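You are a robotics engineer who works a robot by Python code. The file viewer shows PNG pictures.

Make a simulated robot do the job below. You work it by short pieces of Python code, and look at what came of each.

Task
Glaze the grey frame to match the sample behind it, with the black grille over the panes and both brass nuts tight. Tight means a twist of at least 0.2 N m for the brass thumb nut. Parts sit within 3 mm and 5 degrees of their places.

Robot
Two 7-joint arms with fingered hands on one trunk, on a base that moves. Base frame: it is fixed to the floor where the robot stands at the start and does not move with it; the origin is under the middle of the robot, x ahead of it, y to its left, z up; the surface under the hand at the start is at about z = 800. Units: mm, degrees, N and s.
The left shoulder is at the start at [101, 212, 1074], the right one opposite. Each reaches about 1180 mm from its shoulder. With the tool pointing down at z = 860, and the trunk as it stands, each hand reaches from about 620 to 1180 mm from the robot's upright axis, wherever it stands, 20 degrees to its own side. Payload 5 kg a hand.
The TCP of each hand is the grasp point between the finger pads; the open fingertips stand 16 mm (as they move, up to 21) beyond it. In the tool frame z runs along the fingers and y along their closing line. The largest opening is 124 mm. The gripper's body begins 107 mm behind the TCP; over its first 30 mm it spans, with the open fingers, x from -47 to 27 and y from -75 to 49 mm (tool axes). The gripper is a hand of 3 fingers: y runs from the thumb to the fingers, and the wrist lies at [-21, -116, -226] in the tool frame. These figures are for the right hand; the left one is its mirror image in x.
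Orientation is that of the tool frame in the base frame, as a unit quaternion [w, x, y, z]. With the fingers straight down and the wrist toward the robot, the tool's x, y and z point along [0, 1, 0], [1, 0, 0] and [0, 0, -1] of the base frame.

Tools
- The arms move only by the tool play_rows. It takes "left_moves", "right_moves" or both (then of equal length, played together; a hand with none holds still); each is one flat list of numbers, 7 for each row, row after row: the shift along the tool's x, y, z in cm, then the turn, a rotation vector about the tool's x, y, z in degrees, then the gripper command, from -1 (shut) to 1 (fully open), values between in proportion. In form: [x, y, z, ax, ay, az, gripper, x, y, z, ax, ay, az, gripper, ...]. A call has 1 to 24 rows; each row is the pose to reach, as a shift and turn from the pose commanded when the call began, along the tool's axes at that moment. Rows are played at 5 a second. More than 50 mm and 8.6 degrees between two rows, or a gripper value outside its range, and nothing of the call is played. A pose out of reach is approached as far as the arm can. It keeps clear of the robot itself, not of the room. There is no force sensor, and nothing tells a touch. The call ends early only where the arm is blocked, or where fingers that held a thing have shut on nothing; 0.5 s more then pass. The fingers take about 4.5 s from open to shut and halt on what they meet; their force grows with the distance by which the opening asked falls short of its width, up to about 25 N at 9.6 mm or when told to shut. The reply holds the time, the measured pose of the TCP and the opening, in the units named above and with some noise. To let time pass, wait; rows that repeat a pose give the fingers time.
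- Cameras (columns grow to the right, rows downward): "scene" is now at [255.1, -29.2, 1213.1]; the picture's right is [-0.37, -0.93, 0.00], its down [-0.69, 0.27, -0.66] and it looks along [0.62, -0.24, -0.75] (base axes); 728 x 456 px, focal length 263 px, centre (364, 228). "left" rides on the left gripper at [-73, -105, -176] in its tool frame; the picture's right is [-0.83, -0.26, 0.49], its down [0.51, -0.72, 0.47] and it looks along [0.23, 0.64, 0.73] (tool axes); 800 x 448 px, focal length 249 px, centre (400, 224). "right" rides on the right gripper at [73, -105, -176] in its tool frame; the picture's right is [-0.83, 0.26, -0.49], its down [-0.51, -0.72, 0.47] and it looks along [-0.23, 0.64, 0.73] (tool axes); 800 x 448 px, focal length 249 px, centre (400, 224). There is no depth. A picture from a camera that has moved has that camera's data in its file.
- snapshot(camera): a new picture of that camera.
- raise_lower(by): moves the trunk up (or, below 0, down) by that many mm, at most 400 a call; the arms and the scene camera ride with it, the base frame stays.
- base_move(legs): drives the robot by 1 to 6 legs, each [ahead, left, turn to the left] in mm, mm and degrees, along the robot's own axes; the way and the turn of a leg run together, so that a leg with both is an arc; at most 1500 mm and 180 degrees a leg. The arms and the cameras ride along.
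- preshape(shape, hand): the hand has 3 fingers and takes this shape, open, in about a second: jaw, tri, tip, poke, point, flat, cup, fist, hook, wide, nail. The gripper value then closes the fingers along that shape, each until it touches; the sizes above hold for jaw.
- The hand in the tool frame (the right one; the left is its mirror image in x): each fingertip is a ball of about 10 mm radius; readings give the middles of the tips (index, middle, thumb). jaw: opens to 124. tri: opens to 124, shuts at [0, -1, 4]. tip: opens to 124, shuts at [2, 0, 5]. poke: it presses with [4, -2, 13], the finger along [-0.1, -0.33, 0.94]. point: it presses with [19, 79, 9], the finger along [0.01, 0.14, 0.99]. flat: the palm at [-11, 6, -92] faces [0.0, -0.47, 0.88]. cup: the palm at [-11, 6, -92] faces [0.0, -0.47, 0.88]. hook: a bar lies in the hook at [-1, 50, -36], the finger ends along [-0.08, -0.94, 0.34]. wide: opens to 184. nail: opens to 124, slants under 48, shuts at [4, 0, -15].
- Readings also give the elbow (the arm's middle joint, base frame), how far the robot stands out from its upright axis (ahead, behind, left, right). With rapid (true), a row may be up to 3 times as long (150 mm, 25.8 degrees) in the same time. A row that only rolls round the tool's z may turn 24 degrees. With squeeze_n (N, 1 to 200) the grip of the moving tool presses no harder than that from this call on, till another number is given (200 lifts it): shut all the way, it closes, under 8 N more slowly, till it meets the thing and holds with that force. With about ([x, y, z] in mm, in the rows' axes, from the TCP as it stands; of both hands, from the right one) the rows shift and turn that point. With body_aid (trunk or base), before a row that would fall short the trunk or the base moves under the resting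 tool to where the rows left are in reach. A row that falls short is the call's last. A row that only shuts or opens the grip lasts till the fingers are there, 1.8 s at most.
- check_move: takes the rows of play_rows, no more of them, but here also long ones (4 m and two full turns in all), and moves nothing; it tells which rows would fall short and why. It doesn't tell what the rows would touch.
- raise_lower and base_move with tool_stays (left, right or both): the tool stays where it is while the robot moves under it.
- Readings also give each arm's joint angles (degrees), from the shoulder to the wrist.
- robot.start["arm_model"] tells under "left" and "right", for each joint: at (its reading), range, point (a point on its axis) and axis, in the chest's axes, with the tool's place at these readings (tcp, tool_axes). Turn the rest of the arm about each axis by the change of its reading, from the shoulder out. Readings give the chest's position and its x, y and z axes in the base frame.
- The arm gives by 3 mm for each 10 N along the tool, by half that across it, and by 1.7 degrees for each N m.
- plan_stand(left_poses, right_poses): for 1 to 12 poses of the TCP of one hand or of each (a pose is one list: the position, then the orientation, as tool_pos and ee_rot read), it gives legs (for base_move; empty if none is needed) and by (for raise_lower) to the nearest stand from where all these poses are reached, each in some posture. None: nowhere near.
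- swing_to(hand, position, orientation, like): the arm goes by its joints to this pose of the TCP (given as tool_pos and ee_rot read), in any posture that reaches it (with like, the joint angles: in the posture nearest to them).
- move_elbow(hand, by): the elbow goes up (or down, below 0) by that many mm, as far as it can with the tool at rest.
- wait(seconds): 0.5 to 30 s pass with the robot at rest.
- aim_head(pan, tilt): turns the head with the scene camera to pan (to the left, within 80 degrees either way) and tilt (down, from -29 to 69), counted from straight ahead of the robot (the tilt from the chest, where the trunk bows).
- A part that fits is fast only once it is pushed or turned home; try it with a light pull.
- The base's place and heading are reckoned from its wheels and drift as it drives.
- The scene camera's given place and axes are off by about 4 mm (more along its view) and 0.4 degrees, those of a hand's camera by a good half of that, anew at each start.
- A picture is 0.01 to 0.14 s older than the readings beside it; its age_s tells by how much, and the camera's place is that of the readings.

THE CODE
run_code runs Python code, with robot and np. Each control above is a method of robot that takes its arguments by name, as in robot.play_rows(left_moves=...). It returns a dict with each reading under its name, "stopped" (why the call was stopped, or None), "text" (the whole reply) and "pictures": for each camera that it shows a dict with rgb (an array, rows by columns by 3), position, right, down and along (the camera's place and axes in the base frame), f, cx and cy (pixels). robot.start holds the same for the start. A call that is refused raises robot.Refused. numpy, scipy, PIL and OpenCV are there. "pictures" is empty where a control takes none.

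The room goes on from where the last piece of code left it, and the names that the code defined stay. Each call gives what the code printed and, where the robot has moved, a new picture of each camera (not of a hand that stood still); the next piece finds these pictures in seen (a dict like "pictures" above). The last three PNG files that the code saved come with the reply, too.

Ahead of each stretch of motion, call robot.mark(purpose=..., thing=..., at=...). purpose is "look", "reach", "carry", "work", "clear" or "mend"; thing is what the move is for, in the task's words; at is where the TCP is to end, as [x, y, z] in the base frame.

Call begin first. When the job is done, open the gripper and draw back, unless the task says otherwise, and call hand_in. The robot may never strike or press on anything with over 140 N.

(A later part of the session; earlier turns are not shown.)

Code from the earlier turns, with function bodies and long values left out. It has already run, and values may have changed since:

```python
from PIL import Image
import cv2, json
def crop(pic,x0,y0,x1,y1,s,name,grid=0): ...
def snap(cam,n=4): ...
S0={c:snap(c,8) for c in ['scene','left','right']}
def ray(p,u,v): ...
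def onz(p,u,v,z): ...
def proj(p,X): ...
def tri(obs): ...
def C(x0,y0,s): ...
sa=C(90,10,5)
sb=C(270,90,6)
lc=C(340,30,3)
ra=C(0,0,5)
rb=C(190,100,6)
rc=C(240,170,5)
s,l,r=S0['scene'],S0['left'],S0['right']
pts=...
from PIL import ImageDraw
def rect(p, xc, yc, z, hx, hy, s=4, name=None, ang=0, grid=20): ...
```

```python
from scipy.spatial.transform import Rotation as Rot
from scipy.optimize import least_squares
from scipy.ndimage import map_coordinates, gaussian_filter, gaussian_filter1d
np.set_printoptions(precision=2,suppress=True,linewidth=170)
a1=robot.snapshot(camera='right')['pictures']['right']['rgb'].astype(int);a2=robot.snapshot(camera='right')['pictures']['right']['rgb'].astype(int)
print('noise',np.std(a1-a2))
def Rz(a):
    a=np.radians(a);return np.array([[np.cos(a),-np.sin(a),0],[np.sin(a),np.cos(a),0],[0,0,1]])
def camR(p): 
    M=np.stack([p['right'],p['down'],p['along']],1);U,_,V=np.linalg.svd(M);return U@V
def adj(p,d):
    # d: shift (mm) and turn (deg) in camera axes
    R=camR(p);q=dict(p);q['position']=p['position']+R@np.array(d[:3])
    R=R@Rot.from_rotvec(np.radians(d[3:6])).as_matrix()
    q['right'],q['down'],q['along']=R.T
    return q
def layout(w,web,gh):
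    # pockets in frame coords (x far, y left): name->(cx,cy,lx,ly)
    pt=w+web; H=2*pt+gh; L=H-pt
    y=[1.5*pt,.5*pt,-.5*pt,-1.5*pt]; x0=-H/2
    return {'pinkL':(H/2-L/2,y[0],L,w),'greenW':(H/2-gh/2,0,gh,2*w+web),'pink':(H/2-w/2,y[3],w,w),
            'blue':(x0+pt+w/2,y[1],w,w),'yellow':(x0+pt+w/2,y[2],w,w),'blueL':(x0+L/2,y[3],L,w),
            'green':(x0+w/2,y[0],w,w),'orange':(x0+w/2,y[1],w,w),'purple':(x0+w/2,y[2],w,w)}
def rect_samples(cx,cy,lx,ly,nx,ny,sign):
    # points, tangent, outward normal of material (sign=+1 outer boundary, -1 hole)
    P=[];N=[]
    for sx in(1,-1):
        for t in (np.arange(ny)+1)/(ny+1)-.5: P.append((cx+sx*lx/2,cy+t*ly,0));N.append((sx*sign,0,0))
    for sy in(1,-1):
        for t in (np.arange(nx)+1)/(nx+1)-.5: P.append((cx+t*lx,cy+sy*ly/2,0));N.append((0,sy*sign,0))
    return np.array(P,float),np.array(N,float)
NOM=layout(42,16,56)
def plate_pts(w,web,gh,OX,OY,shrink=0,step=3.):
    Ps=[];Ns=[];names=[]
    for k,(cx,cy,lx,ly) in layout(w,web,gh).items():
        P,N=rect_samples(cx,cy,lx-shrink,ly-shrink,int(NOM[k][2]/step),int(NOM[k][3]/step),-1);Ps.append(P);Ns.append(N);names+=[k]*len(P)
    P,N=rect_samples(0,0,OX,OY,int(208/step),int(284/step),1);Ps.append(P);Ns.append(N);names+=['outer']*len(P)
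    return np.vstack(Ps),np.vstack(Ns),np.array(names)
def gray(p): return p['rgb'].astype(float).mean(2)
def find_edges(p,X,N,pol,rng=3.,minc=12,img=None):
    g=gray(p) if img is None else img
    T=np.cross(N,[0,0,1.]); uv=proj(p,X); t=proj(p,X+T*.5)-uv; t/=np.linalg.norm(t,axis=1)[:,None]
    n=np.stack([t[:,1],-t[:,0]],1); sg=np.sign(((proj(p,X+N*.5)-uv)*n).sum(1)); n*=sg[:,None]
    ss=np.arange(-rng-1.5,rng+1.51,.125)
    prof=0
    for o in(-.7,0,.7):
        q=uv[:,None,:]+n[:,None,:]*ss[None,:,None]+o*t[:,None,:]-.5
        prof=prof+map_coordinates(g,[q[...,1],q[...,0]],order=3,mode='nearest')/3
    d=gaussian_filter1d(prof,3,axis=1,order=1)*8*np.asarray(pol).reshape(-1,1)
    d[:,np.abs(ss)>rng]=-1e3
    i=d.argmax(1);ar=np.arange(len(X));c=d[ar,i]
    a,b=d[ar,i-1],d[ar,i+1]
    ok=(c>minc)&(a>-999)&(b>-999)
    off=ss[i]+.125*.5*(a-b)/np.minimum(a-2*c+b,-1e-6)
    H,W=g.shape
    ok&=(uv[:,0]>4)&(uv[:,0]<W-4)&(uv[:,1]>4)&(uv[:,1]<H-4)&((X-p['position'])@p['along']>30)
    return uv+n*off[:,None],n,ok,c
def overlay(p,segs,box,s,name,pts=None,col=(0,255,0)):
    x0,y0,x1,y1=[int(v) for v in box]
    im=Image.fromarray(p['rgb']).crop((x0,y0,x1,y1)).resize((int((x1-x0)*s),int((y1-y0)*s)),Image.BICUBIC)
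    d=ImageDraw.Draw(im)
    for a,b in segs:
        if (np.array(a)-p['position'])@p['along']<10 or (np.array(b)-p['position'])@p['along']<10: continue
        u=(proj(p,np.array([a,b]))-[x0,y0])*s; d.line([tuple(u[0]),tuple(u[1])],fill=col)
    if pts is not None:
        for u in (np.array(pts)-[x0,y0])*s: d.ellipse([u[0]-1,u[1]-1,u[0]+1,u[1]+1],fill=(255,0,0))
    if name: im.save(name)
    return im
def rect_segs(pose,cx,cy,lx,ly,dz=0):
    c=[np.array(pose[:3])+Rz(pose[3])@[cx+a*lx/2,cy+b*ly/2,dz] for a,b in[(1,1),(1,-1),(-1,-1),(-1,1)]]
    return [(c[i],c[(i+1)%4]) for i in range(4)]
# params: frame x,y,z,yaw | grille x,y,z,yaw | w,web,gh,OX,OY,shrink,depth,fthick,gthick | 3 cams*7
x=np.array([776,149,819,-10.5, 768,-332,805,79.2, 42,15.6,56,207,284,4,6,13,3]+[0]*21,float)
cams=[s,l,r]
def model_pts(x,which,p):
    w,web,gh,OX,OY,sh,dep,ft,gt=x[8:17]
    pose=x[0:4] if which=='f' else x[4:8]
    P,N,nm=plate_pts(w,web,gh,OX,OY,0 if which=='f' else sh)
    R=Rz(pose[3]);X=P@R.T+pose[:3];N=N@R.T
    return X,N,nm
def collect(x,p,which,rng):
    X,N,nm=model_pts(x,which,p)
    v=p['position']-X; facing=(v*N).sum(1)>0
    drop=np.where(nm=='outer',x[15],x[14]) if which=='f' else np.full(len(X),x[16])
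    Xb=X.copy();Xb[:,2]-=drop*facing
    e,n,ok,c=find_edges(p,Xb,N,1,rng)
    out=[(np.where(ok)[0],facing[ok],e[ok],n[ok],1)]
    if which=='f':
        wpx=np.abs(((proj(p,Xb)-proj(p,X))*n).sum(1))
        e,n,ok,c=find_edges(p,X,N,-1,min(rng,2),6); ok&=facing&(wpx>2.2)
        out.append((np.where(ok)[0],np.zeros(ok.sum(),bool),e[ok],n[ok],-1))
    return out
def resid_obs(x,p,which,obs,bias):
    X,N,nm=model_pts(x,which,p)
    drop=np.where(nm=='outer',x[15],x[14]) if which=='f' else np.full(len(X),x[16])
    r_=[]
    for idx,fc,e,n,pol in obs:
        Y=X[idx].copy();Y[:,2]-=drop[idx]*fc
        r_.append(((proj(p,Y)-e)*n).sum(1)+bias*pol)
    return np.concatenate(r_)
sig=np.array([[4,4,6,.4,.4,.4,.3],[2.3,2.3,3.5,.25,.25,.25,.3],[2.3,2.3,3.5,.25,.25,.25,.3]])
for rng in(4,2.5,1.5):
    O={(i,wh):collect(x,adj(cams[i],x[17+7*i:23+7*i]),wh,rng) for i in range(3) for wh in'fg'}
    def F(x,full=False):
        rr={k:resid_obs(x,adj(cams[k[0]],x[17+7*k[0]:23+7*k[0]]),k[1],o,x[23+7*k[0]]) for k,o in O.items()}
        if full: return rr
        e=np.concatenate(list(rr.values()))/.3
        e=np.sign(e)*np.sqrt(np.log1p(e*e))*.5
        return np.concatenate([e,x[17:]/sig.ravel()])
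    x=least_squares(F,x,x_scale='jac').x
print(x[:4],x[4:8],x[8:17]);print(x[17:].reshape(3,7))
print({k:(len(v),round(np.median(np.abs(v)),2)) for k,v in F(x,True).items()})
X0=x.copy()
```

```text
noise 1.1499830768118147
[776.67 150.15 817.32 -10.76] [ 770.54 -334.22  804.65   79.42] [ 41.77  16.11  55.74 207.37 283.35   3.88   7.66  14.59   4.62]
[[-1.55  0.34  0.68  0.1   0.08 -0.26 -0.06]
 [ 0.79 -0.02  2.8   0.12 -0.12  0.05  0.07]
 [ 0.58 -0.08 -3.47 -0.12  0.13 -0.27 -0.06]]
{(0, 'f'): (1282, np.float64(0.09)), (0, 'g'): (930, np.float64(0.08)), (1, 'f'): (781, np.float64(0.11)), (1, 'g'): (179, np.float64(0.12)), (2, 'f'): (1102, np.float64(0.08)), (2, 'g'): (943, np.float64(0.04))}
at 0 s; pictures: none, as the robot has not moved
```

```python
CAL={'scene':X0[17:23].copy(),'left':X0[24:30].copy(),'right':X0[31:37].copy()}
sc,lc_,rc_=adj(s,CAL['scene']),adj(l,CAL['left']),adj(r,CAL['right'])
def hit_box(o,D,lo,hi):
    inv=1/np.where(np.abs(D)<1e-9,1e-9,D);t1=(np.array(lo)-o)*inv;t2=(np.array(hi)-o)*inv
    tn=np.minimum(t1,t2);tf=np.maximum(t1,t2).min(1);ax=tn.argmax(1);t=tn.max(1)
    return np.where((t<tf)&(t>0),t,np.inf),ax
def hit_cyl(o,D,r_,z0,z1):
    a=D[:,0]**2+D[:,1]**2+1e-12;b=o[0]*D[:,0]+o[1]*D[:,1];c=o[0]**2+o[1]**2-r_*r_
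    disc=b*b-a*c;sq=np.sqrt(np.maximum(disc,0));ta=(-b-sq)/a;tb=(-b+sq)/a
    t1=(z0-o[2])/D[:,2];t2=(z1-o[2])/D[:,2];tz=np.minimum(t1,t2)
    t=np.maximum(ta,tz);ok=(disc>0)&(t<np.minimum(tb,np.maximum(t1,t2)))
    return np.where(ok,t,np.inf),np.where(tz>ta,2,0)
class Patch:
    def __init__(S,p,pts,m=4,ss=5,mask=None,blur=.6):
        uv=proj(p,pts);H,W=p['rgb'].shape[:2]
        S.x0,S.y0=np.maximum(np.floor(uv.min(0)-m),0).astype(int);S.x1,S.y1=np.minimum(np.ceil(uv.max(0)+m),[W,H]).astype(int)
        S.p=p;S.ss=ss;S.blur=blur;S.img=p['rgb'][S.y0:S.y1,S.x0:S.x1].astype(float);S.h,S.w=S.img.shape[:2]
        u=S.x0+(np.arange(S.w*ss)+.5)/ss;v=S.y0+(np.arange(S.h*ss)+.5)/ss;U,V=np.meshgrid(u,v)
        rs=np.random.RandomState(0);U=U+(rs.rand(*U.shape)-.5)/ss;V=V+(rs.rand(*U.shape)-.5)/ss
        S.D=(p['along']+np.outer((U.ravel()-p['cx'])/p['f'],p['right'])+np.outer((V.ravel()-p['cy'])/p['f'],p['down'])).astype(np.float32)
        hull=cv2.convexHull(((uv-[S.x0,S.y0]-.5)*16).astype(np.int32));M=np.zeros((S.h,S.w),np.uint8);cv2.fillConvexPoly(M,hull,1,shift=4)
        M=cv2.dilate(M,cv2.getStructuringElement(cv2.MORPH_ELLIPSE,(2*m+1,2*m+1)))>0
        if mask is not None: M&=~mask[S.y0:S.y1,S.x0:S.x1]
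        S.M=M
    def basis(S,pos,R,solids):
        o=(R.T@(S.p['position']-pos)).astype(np.float32);D=S.D@R.astype(np.float32);best=np.full(len(D),np.inf);lab=np.zeros(len(D),int)
        for i,sd in enumerate(solids):
            t,ax=hit_box(o,D,sd[1],sd[2]) if sd[0]=='b' else hit_cyl(o,D,*sd[1:])
            w=t<best;best[w]=t[w];lab[w]=1+3*i+ax[w]
        lab=lab.reshape(S.h*S.ss,S.w*S.ss);B=[]
        for k in range(1+3*len(solids)):
            m=cv2.GaussianBlur((lab==k).astype(np.float32),(0,0),S.blur*S.ss*.7)
            B.append(cv2.resize(m,(S.w,S.h),interpolation=cv2.INTER_AREA))
        return np.stack(B,-1)
    def res(S,pos,R,solids,show=False,lumw=.5):
        B=S.basis(pos,R,solids);A=B[S.M].astype(float);Y=S.img[S.M];n=A.shape[1]
        top=A[:,1:].sum(1)>.9;c0=Y[top].mean(0) if top.any() else Y.mean(0)
        lam=.5;col=np.linalg.solve(A.T@A+lam*np.eye(n),A.T@Y+lam*np.tile(c0*.85,(n,1)))
        if show: return np.clip(B@col,0,255)*S.M[...,None]
        e=A@col-Y;e-=(1-lumw)*e.mean(1,keepdims=True)
        e/=np.sqrt(1+(e*e).sum(1,keepdims=True)/20**2)**.5
        return e.ravel()
SZ={k:(v[2],v[3]) for k,v in NOM.items()};SZ['greenW']=(100,56)
def pane_solids(k,d):
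    lx,ly=SZ[k];fm,bm,fh,h=d
    return [('b',(-(lx-fm)/2,-(ly-fm)/2,0),((lx-fm)/2,(ly-fm)/2,fh)),('b',(-(lx-bm)/2,-(ly-bm)/2,fh),((lx-bm)/2,(ly-bm)/2,h))]
def solids_pts(pos,R,solids):
    P=[]
    for sd in solids:
        if sd[0]=='b': P+=[(a,b,c) for a in(sd[1][0],sd[2][0]) for b in(sd[1][1],sd[2][1]) for c in(sd[1][2],sd[2][2])]
        else: P+=[(sd[1]*np.cos(a),sd[1]*np.sin(a),z) for a in np.arange(12)*np.pi/6 for z in sd[2:]]
    return np.array(P)@R.T+pos
def gn(F,x,steps,it=8):
    x=np.array(x,float);steps=np.array(steps,float);f=F(x)
    for _ in range(it):
        J=np.stack([(F(x+np.eye(len(x))[i]*steps[i])-F(x-np.eye(len(x))[i]*steps[i]))/2 for i in range(len(x))],1)
        dx=-np.linalg.solve(J.T@J+1e-3*np.eye(len(x)),J.T@f)*steps
        c=[(F(x+a*dx),a) for a in(2,1,.4)];fb,a=min(c,key=lambda t:t[0]@t[0])
        if fb@fb>=f@f: break
        x=x+a*dx;f=fb
        if np.abs(a*dx/steps).max()<.1: break
    return x,np.sqrt(np.mean(f*f))
def showfit(items,name,s=6):
    ims=[]
    for pa,pos,R,so in items:
        a=np.vstack([pa.img,pa.res(pos,R,so,True)]).astype(np.uint8);ims.append(cv2.resize(a,None,fx=s,fy=s,interpolation=cv2.INTER_CUBIC))
    H=max(i.shape[0] for i in ims)
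    Image.fromarray(np.hstack([np.pad(i,((0,H-i.shape[0]),(0,4),(0,0))) for i in ims])).save(name)
TZ=801.5
PANE={'blue':[783,-65,22],'purple':[868,-80,20],'yellow':[858,-181,0],'pinkL':[702,-131,-4],'greenW':[977,-181,6],'green':[1034,-300,20],'orange':[1100,-157,-13],'blueL':[1025,-471,2],'pink':[553,-364,0]}
vis={'blue':'slr','purple':'slr','yellow':'slr','pinkL':'slr','greenW':'slr','green':'slr','orange':'slr','blueL':'sl','pink':'sr'}
cm={'s':sc,'l':lc_,'r':rc_}
PD=np.array([3,7,6,18.])
import time;t0=time.time();items=[]
for k,v in PANE.items():
    v=np.array([v[0],v[1],TZ,v[2]],float)
    pas=[Patch(cm[c],solids_pts(v[:3],Rz(v[3]),pane_solids(k,PD)),ss=4) for c in vis[k]]
    v,e=gn(lambda x:np.concatenate([pa.res(x[:3],Rz(x[3]),pane_solids(k,PD)) for pa in pas]),v,[.5,.5,.5,1])
    w,e=gn(lambda x:np.concatenate([pa.res(x[:3],Rz(x[3]),pane_solids(k,x[4:])) for pa in pas]),np.r_[v,PD],[.4,.4,.4,.8,.6,.6,.5,.5])
    print(k,w,round(e,2));PANE[k]=[w[0],w[1],w[3]]
    if k in('blue','greenW'): items+=[(pa,w[:3],Rz(w[3]),pane_solids(k,w[4:])) for pa in pas]
showfit(items,'a.png',5);print(time.time()-t0)
```

```text
blue [783.85 -64.12 800.81  22.81   1.67   7.64   5.44  18.27] 4.91
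purple [870.16 -78.69 800.89  21.94   1.71   7.8    5.49  18.29] 4.95
yellow [ 862.86 -180.76  800.67   -1.61    1.32    7.69    5.57   18.2 ] 4.86
pinkL [ 700.71 -129.53  800.32   -4.77    0.38    7.22    5.04   18.77] 4.89
greenW [ 981.59 -178.77  800.76    8.02    1.58    7.73    5.45   18.04] 4.41
green [1038.71 -298.4   800.76   18.82    1.78    7.2     5.82   18.17] 4.12
orange [1103.98 -156.31  801.43  -17.56    1.5     7.63    4.91   18.09] 6.44
blueL [1033.65 -471.76  801.51    0.98    2.43    7.35    6.64   18.8 ] 5.83
pink [ 554.55 -365.29  798.21    0.64    2.02    8.43    8.62   21.04] 6.62
29.664069175720215
at 0 s; pictures: a.png
```

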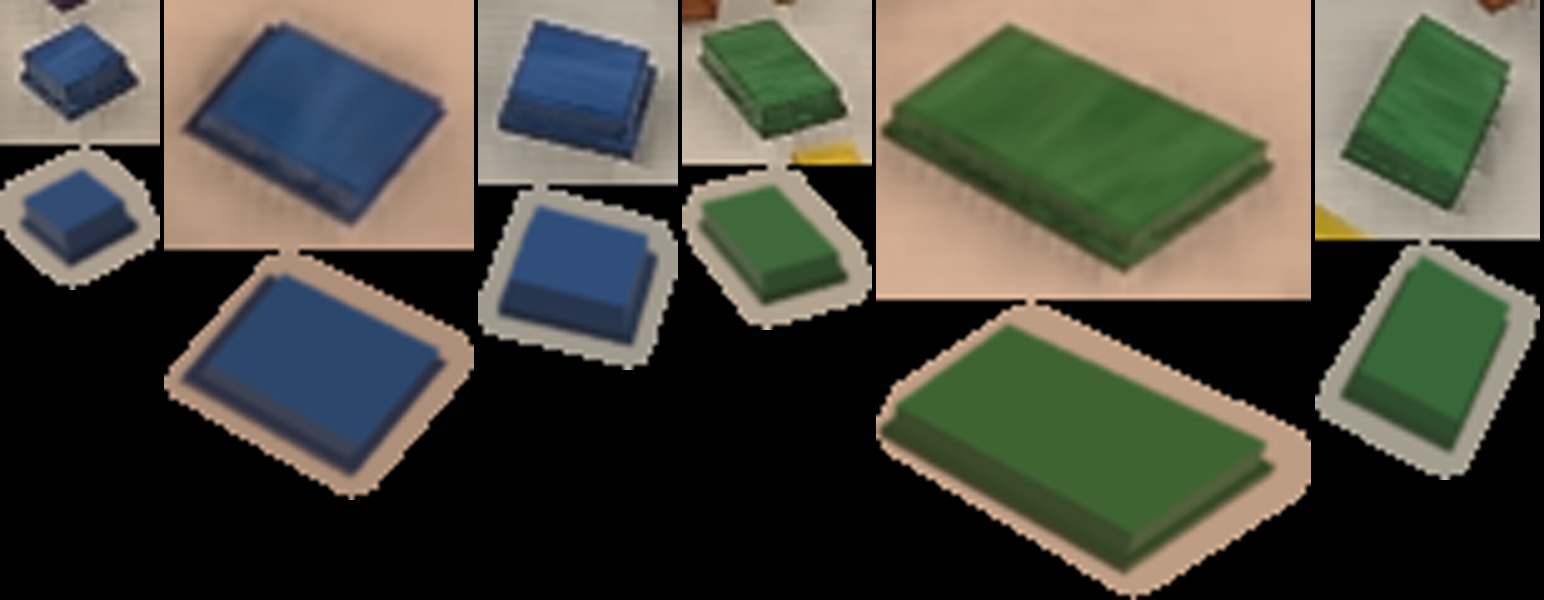

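```python
TZ=800.8;PD=np.array([1.8,7.7,5.3,18.1])
FR=X0[:4].copy();GR=X0[4:8].copy()
R0=np.array([[0,1,0],[1,0,0],[0,0,-1.]]).T
def Rt(psi): return Rz(psi)@R0
def q2R(q): return Rot.from_quat([q[1],q[2],q[3],q[0]]).as_matrix()
def R2q(R): q=Rot.from_matrix(R).as_quat();return [q[3],q[0],q[1],q[2]]
CMD={'left':np.array([821.9,169.9,1111.,0,124]),'right':np.array([610.9,-328.5,1060.3,0,124])}
def rows_for(h,poses):
    c=CMD[h];R=Rt(c[3]);out=[]
    for p in poses:
        d=R.T@(np.array(p[:3])-c[:3])/10
        out+=[*d,0,0,-(p[3]-c[3]),float(np.clip(p[4]/62-1,-1,1))]
    return [float(v) for v in out]
def chk(h,poses):
    try: return robot.check_move(**{h+'_moves':rows_for(h,[list(p)+[50] if len(p)==4 else p for p in poses])})['text']
    except robot.Refused as e: return 'REFUSED '+str(e)
def pocket(k): return FR[:3]+Rz(FR[3])@[NOM[k][0],NOM[k][1],0]
for k in NOM: print(k,pocket(k))
def pk(k,psi): return [PANE[k][0],PANE[k][1],825,psi]
def pl(k,psi): return [*pocket(k)[:2],837,psi]
print('L pinkL',chk('left',[pk('pinkL',-94.8),pl('pinkL',-100.8),[780,480,950,-80]]))
print('L grille',chk('left',[[770,-341,830,-10.6],[770,151,850,-100.8]]))
print('R a',chk('right',[pk('blue',22.8),pl('blue',-10.8),pk('yellow',-1.6),pl('yellow',-10.8),pk('blueL',1),pl('blueL',-10.8),pk('orange',-17.6),pl('orange',-10.8)]))
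print('R b',chk('right',[pk('pink',.6),pl('pink',-10.8),pk('green',18.8),pl('green',-10.8),pk('greenW',8),pl('greenW',-10.8)]))
print('R c',chk('right',[pk('pink',90.6),pl('pink',79.2),pk('blueL',91),pl('blueL',79.2)]))
print('R d',chk('right',[[1092,-219,825,0],[952,-381,825,0]]))
for st in([753,26,845],[800,274,845]):
    print('R+',chk('right',[st+[a] for a in range(0,181,15)]))
    print('R-',chk('right',[st+[-a] for a in range(0,181,15)]))
```

```text
pinkL [821.41 230.2  817.32]
greenW [833.65 139.32 817.32]
pink [824.29  52.54 817.32]
blue [775.21 179.94 817.32]
yellow [764.38 122.96 817.32]
blueL [731.94  70.09 817.32]
green [729.06 247.75 817.32]
orange [718.23 190.77 817.32]
purple [707.4  133.79 817.32]
L pinkL every row is in reach
left fingertips at the last pose, as now bent (base frame): [[783.0, 408.0, 947.0], [808.0, 412.0, 946.0], [768.0, 550.0, 949.0]]
L grille left hand would fall short: row 1 (row 1: the arm would meet the other arm; short by 43.0 mm and 1.0 degrees; another posture of the arm reaches the last pose; with body_aid the robot looks for a place from which the rows are in reach)
left fingertips at the last pose, as now bent (base frame): [[748.0, 82.0, 847.0], [772.0, 78.0, 846.0], [784.0, 221.0, 849.0]]
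R a every row is in reach
right fingertips at the last pose, as now bent (base frame): [[790.0, 187.0, 834.0], [786.0, 162.0, 833.0], [648.0, 204.0, 835.0]]
R b right hand would fall short: row 3 (row 3: joint 7 at its end (1 is at the shoulder); short by 20.0 mm and 2.0 degrees; another posture of the arm reaches the last pose; with body_aid the robot looks for a place from which the rows are in reach)
right fingertips at the last pose, as now bent (base frame): [[905.0, 135.0, 834.0], [902.0, 110.0, 833.0], [763.0, 153.0, 836.0]]
R c right hand would fall short: row 1, 2, 3, 4 (row 1: joint 7 at its end (1 is at the shoulder); short by 149.0 mm and 55.0 degrees; another posture of the arm reaches the last pose; with body_aid the robot looks for a place from which the rows are in reach)
right fingertips at the last pose, as now bent (base frame): [[737.0, 142.0, 834.0], [761.0, 138.0, 833.0], [719.0, 0.0, 836.0]]
R d every row is in reach
right fingertips at the last pose, as now bent (base frame): [[1023.0, -372.0, 822.0], [1024.0, -397.0, 821.0], [880.0, -381.0, 824.0]]
R+ right hand would fall short: row 6, 7, 8, 9, 10, 11, 12, 13 (row 6: joint 7 at its end (1 is at the shoulder); short by 0.0 mm and 15.0 degrees; another posture of the arm reaches the last pose; with body_aid the robot looks for a place from which the rows are in reach)
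right fingertips at the last pose, as now bent (base frame): [[682.0, 17.0, 842.0], [681.0, 42.0, 841.0], [825.0, 26.0, 844.0]]
R- right hand would fall short: row 7, 8, 9, 10, 11, 12, 13 (row 7: the arm would meet the other arm; short by 0.0 mm and 5.0 degrees; another posture of the arm reaches the last pose; with body_aid the robot looks for a place from which the rows are in reach)
right fingertips at the last pose, as now bent (base frame): [[682.0, 17.0, 842.0], [681.0, 42.0, 841.0], [825.0, 26.0, 844.0]]
R+ right hand would fall short: row 4, 5, 6, 7, 8, 9, 10, 11, 12, 13 (row 4: the arm would meet the other arm; short by 1.0 mm and 16.0 degrees; no clear posture reaches the last pose from here; it does with the base 200.0 mm ahead and 0.0 to the left; it does with the tool turned by [21.0, -21.0, 0.0] degrees about the base axes; with body_aid the robot looks for a place from which the rows are in reach)
right fingertips at the last pose, as now bent (base frame): [[729.0, 265.0, 841.0], [728.0, 290.0, 840.0], [872.0, 274.0, 844.0]]
R- right hand would fall short: row 5, 6, 7, 8, 9, 10, 11, 12, 13 (row 5: the arm would meet the other arm; short by 0.0 mm and 3.0 degrees; no clear posture reaches the last pose from here; it does with the base 200.0 mm ahead and 0.0 to the left; it does with the tool turned by [21.0, -21.0, 0.0] degrees about the base axes; with body_aid the robot looks for a place from which the rows are in reach)
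right fingertips at the last pose, as now bent (base frame): [[729.0, 265.0, 841.0], [728.0, 290.0, 840.0], [872.0, 274.0, 844.0]]
at 0 s; pictures: scene
```

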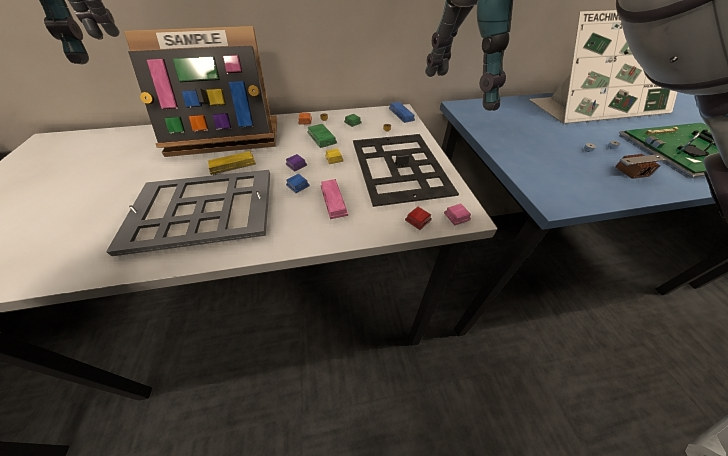

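```python
def nut_solids(d):
    R_,rc,hh,h=d
    return [('c',rc,0,h-hh),('c',R_,h-hh,h),('c',2.5,h-.1,h+.05)]
items=[];NUT={}
for k,v,vs in(('n1',[1092,-220],'slr'),('n2',[954,-382],'sl')):
    ND=[10,5,6,14]
    pas=[Patch(cm[c],solids_pts(np.r_[v,TZ],np.eye(3),nut_solids(ND)),ss=6,m=5) for c in vs]
    w,e=gn(lambda x:np.concatenate([pa.res(np.r_[x[:2],TZ],np.eye(3),nut_solids(x[2:])) for pa in pas]),np.r_[v,ND],[.4,.4,.3,.5,.5,.5],12)
    print(k,w,e);NUT[k]=w[:2];items+=[(pa,np.r_[w[:2],TZ],np.eye(3),nut_solids(w[2:])) for pa in pas]
showfit(items,'a.png',9)
s_,l_,r_=sc,lc_,rc_
pts={'ledgeL':[(s_,sa(329,669)),(l_,lc(191,657)),(r_,ra(838,8))],'ledgeR':[(s_,sa(920,620)),(l_,lc(608,511))],
'topL':[(s_,sa(171,105)),(l_,lc(14,340))],'topR':[(s_,sa(814,80)),(l_,lc(452,70))],
'studR_top':[(s_,sa(838,908)),(l_,lc(787,922)),(r_,ra(820,688))],'studL_top':[(s_,sa(203,983)),(r_,ra(56,95))]}
for k,o in pts.items():
    X,e=tri(o);print(k,X,np.array(e).ravel(),Rz(FR[3]).T@(X-FR[:3]))
crop(l,470,110,560,200,10,'b.png')
crop(r,260,0,460,200,6,'c.png')
```

```text
n1 [1094.9  -218.19   11.87   14.69   11.88   13.82] 5.4172867153667
n2 [ 955.63 -382.16   11.88   12.34   10.48   14.91] 4.462909857987846
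ledgeL [1036.93  250.64  841.72] [ 0.05  0.12  0.02  0.98  1.21 -0.43] [236.92 147.31  24.4 ]
ledgeR [979.97 -42.15 838.66] [-1.24  0.91  1.71 -1.83] [ 235.62 -150.96   21.34]
topL [1179.84  221.93 1054.84] [ 0.27 -0.03 -0.2   0.19] [382.67 145.79 237.51]
topR [1130.83  -68.52 1054.02] [-0.02  0.03  0.02 -0.06] [ 388.75 -148.71  236.69]
studR_top [753.03  25.9  834.62] [-0.27  0.12  0.4   0.18  0.48 -0.04] [  -0.03 -126.47   17.3 ]
studL_top [799.65 275.   834.63] [-0.2  -0.14  0.19  0.37] [ -0.73 126.95  17.3 ]
at 0 s; pictures: a.png, b.png, c.png
```

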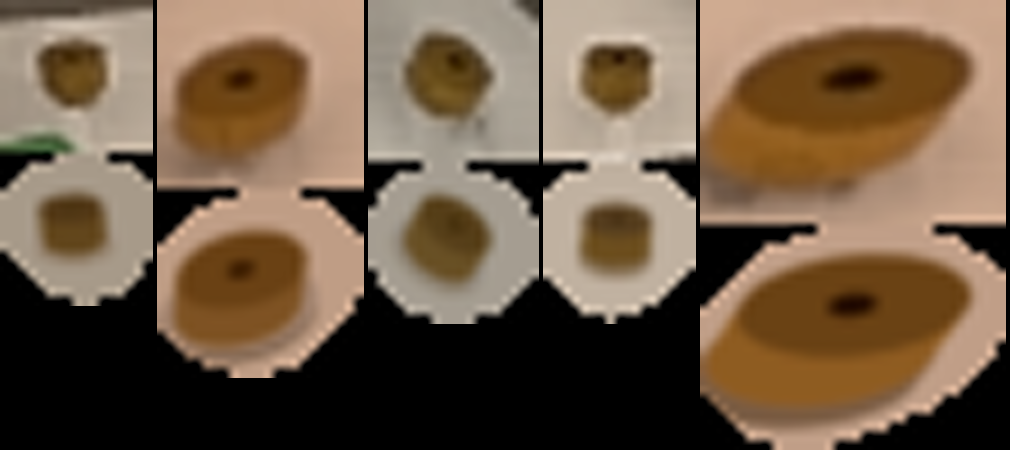

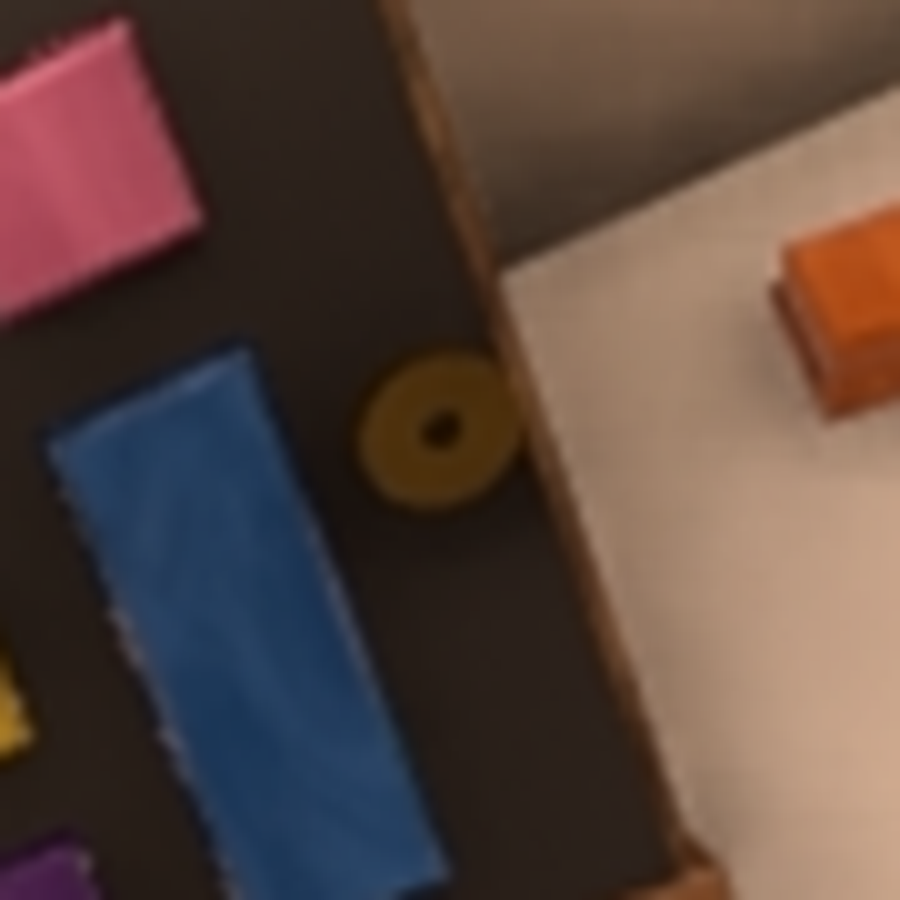

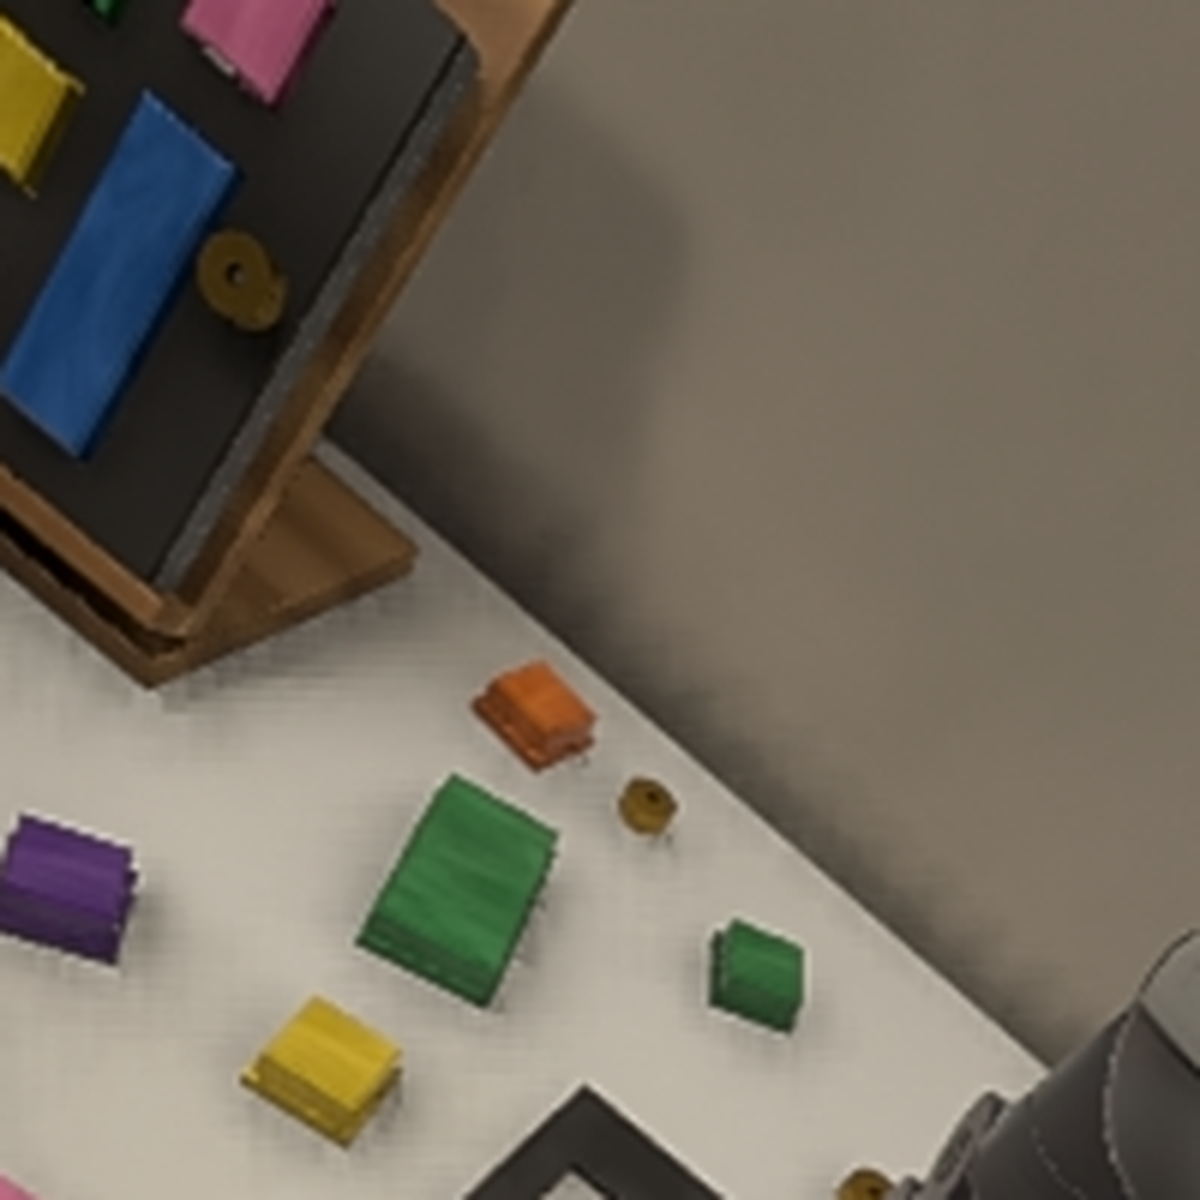

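```python
print('wall foot',Rz(FR[3]).T@(onz(sc,505,214,0)-FR[:3]),'table edge',Rz(FR[3]).T@(onz(sc,*sb(600,105),TZ)-FR[:3]))
LOG=[]
def path(h,wps,v=42,w=7.5,rad=30,acc=14,vend=5):
    # waypoints [x,y,z,psi,opening]; corners are rounded, speed eased in and out
    P=[CMD[h].copy()]+[np.array(p,float) for p in wps]
    dist=lambda a,b:max(np.linalg.norm((b-a)[:3]),abs(b[3]-a[3])*v/w,1e-6)
    pts=[P[0]]
    for i in range(1,len(P)-1):
        a,b,c=P[i-1],P[i],P[i+1]
        fa=min(rad/dist(a,b),.6 if i==1 else .5);fc=min(rad/dist(b,c),.6 if i==len(P)-2 else .5)
        A=b+(a-b)*fa;Cc=b+(c-b)*fc
        pts+=[(1-t)**2*A+2*t*(1-t)*b+t*t*Cc for t in np.linspace(0,1,12)]
    pts.append(P[-1]);pts=np.array(pts)
    S=np.r_[0,np.cumsum([dist(a,b) for a,b in zip(pts[:-1],pts[1:])])]
    for n in range(1,200):
        i=np.arange(n);st=np.minimum(np.minimum(8+acc*i,vend+acc*.7*(n-1-i)),v)
        if st.sum()>=S[-1]: break
    si=np.cumsum(st)/st.sum()*S[-1]
    return [np.array([np.interp(t,S,pts[:,j]) for j in range(5)]) for t in si]
def play(tag='',quiet=False,**kw):
    hs=[h for h in('left','right') if h in kw];ps={h:list(kw.pop(h)) for h in hs};n=max(len(p) for p in ps.values())
    for h in hs: ps[h]+=[ps[h][-1]]*(n-len(ps[h]))
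    for i in range(0,n,24):
        rep=robot.play_rows(**{h+'_moves':rows_for(h,ps[h][i:i+24]) for h in hs},**kw)
        for h in hs: CMD[h]=np.array(ps[h][i:i+24][-1],float)
        if rep['stopped']: print('STOPPED',rep['text']);break
    LOG.append(dict(tag=tag,rep=rep,cmd={h:CMD[h].copy() for h in CMD},hs=hs))
    for h in hs:
        dr=np.degrees(Rot.from_matrix(q2R(rep[h+'_ee_rot'])@Rt(CMD[h][3]).T).as_rotvec())
        if not quiet: print(len(LOG)-1,tag,h,'t',rep['time_s'],'cmd',CMD[h],'err',np.array(rep[h+'_tool_pos'])-CMD[h][:3],dr,'w',rep[h+'_grip_width'],rep[h+'_fingertips'],rep[h+'_joint angles'])
    if rep['stopped']: raise RuntimeError('stopped')
    return rep
OFF={'left':np.array([3.5,0,0]),'right':np.array([-3.5,0,0])}
def tcp_for(h,xy,psi): return np.array(xy[:2])-(Rt(psi)@OFF[h])[:2]
psi=PANE['pinkL'][2]-90;xy=tcp_for('left',PANE['pinkL'],psi)
robot.mark(purpose='reach',thing='long pink pane',at=[float(xy[0]),float(xy[1]),825.])
rep=play('hover pinkL',left=path('left',[[*xy,910,psi,56],[*xy,860,psi,56]],rad=60))
print(rep['text']);print(rep['pictures'].keys())
```

```text
wall foot [  537.83 -1402.07  -817.32] table edge [ 441.64 -469.26  -16.52]
0 hover pinkL left t 4.0 cmd [ 697.22 -129.24  860.    -94.77   56.  ] err [-1.02 -0.86  0.5 ] [0.23 0.1  0.18] w 55.8 [[-8.3, 37.7, 5.3], [15.3, 37.1, 4.5], [-0.6, -38.9, 2.8]] [100.7, 17.2, -53.2, 96.5, 82.7, -85.8, -26.0]
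time_s: 4.0
left_tool_pos: [696.2, -130.1, 860.5]
left_ee_rot: [-0.002, 0.999, -0.04, -0.001]
left_grip_width: 55.8
left_shape: jaw
left_fingertips: [[-8.3, 37.7, 5.3], [15.3, 37.1, 4.5], [-0.6, -38.9, 2.8]]
left_joint angles: [100.7, 17.2, -53.2, 96.5, 82.7, -85.8, -26.0]
left_elbow: [529.5, 326.3, 888.0]
right_tool_pos: [611.4, -328.8, 1061.1]
right_ee_rot: [0.0, 0.707, 0.707, 0.0]
right_grip_width: 123.9
right_shape: jaw
right_fingertips: [[9.2, 70.9, 4.3], [-16.2, 72.9, 5.2], [0.1, -72.2, 1.8]]
right_joint angles: [99.5, 64.2, -24.4, 128.2, -106.5, 106.8, -133.2]
right_elbow: [314.4, -635.8, 1001.2]
left joints allow a turn about the tool's z of: [150.0, -190.0]
trunk travel left (down, up): [-263.0, 301.0]
robot x, y, heading: [-0.6, 1.5, -0.1]
stands out: [783.0, 299.0, 414.0, 732.0]
chest position: [85.3, -0.1, 1085.2]
chest axes: [[0.8011, 0.0, -0.5985], [0.0, 1.0, 0.0001], [0.5985, -0.0001, 0.8011]]
head pan, tilt: [-21.6, 48.3]
dict_keys([])
at 4 s; pictures: scene, left
```

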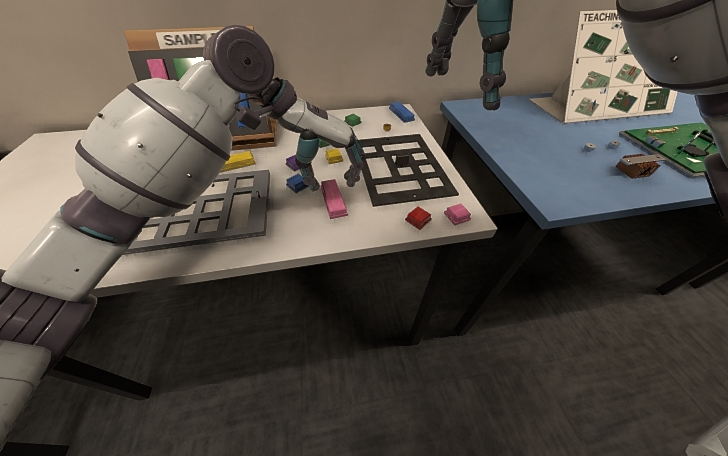

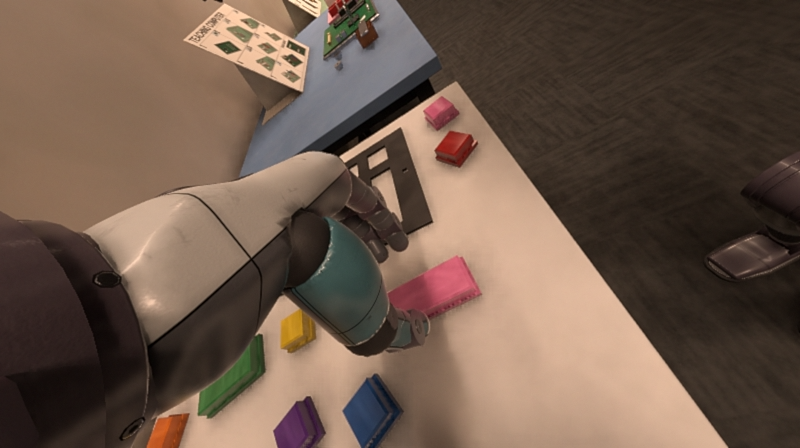

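```python
PICS=[]
def take(tag,cs=('scene','left','right'),n=3):
    d={c:snap(c,n) for c in cs};d['tag']=tag;d['cmd']={h:CMD[h].copy() for h in CMD};d['rep']=LOG[-1]['rep'];PICS.append(d);return d
PICS.append(dict(S0,tag='start',cmd={'left':np.array([821.9,169.9,1111.,0,124]),'right':CMD['right'].copy()},rep=robot.start))
D=take('hover pinkL')
def caminfo(D,h):
    c=D['cmd'][h];p=D[h];R=Rt(c[3]);Rr=q2R(D['rep'][h+'_ee_rot'])
    M0=R0.T@camR(S0[h])
    print(D['tag'],h,'cam in cmd',R.T@(p['position']-c[:3]),np.degrees(Rot.from_matrix(R.T@camR(p)@M0.T).as_rotvec()),'in read',Rr.T@(p['position']-D['rep'][h+'_tool_pos']),np.degrees(Rot.from_matrix(Rr.T@camR(p)@M0.T).as_rotvec()))
for d in PICS:
    caminfo(d,'left');caminfo(d,'right');print(d['scene']['position'],d['scene']['along']*100)
def cal(D,c): return adj(D[c],CAL[c])
def pane_segs(k,pose):
    lx,ly=SZ[k];fm,bm,fh,h=PD
    return rect_segs(pose,0,0,lx-fm,ly-fm,0)+rect_segs(pose,0,0,lx-bm,ly-bm,h)
def plate_segs(pose,sh=0):
    sg=rect_segs(pose,0,0,208,284)
    for k,v in NOM.items(): sg+=rect_segs(pose,v[0],v[1],v[2]-sh,v[3]-sh)
    return sg
def tip_segs(D,h,p):
    R=q2R(D['rep'][h+'_ee_rot']);sg=[]
    for t in D['rep'][h+'_fingertips']:
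        c=D['rep'][h+'_tool_pos']+R@t;v=c-p['position'];v/=np.linalg.norm(v);a=np.cross(v,[0,0,1]);a/=np.linalg.norm(a);b=np.cross(v,a)
        q=[c+10*(a*np.cos(t)+b*np.sin(t)) for t in np.linspace(0,2*np.pi,25)];sg+=list(zip(q[:-1],q[1:]))
    return sg
def all_segs():
    sg=plate_segs(FR)+plate_segs(GR,4)
    for k,v in PANE.items(): sg+=pane_segs(k,[v[0],v[1],TZ,v[2]])
    return sg
p=cal(D,'left');overlay(p,all_segs()+tip_segs(D,'left',p),(250,80,520,448),4,'a.png')
p=cal(D,'scene');overlay(p,all_segs()+tip_segs(D,'left',p),(270,110,400,230),8,'b.png')
p=cal(D,'right');overlay(p,all_segs()+tip_segs(D,'left',p),(60,60,340,300),4,'c.png')
```

```text
start left cam in cmd [ -72.8 -105.3 -176.8] [0. 0. 0.] in read [ -73.15 -106.05 -177.05] [-0.08  0.08 -0.  ]
start right cam in cmd [  72.8 -105.  -175.4] [0. 0. 0.] in read [  72.9 -105.5 -174.6] [-0. -0. -0.]
[ 255.1  -29.2 1213.1] [ 61.82 -24.47 -74.7 ]
hover pinkL left cam in cmd [ -74.15 -103.13 -177.5 ] [ 0.34  0.01 -0.13] in read [ -73.25 -105.   -176.43] [0.11 0.14 0.05]
hover pinkL right cam in cmd [  72.6 -105.  -175.4] [-0.    0.01  0.  ] in read [  72.9 -105.5 -174.6] [-0.    0.01  0.  ]
[ 255.2  -29.3 1212.8] [ 61.82 -24.47 -74.7 ]
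at 4 s; pictures: a.png, b.png, c.png
```

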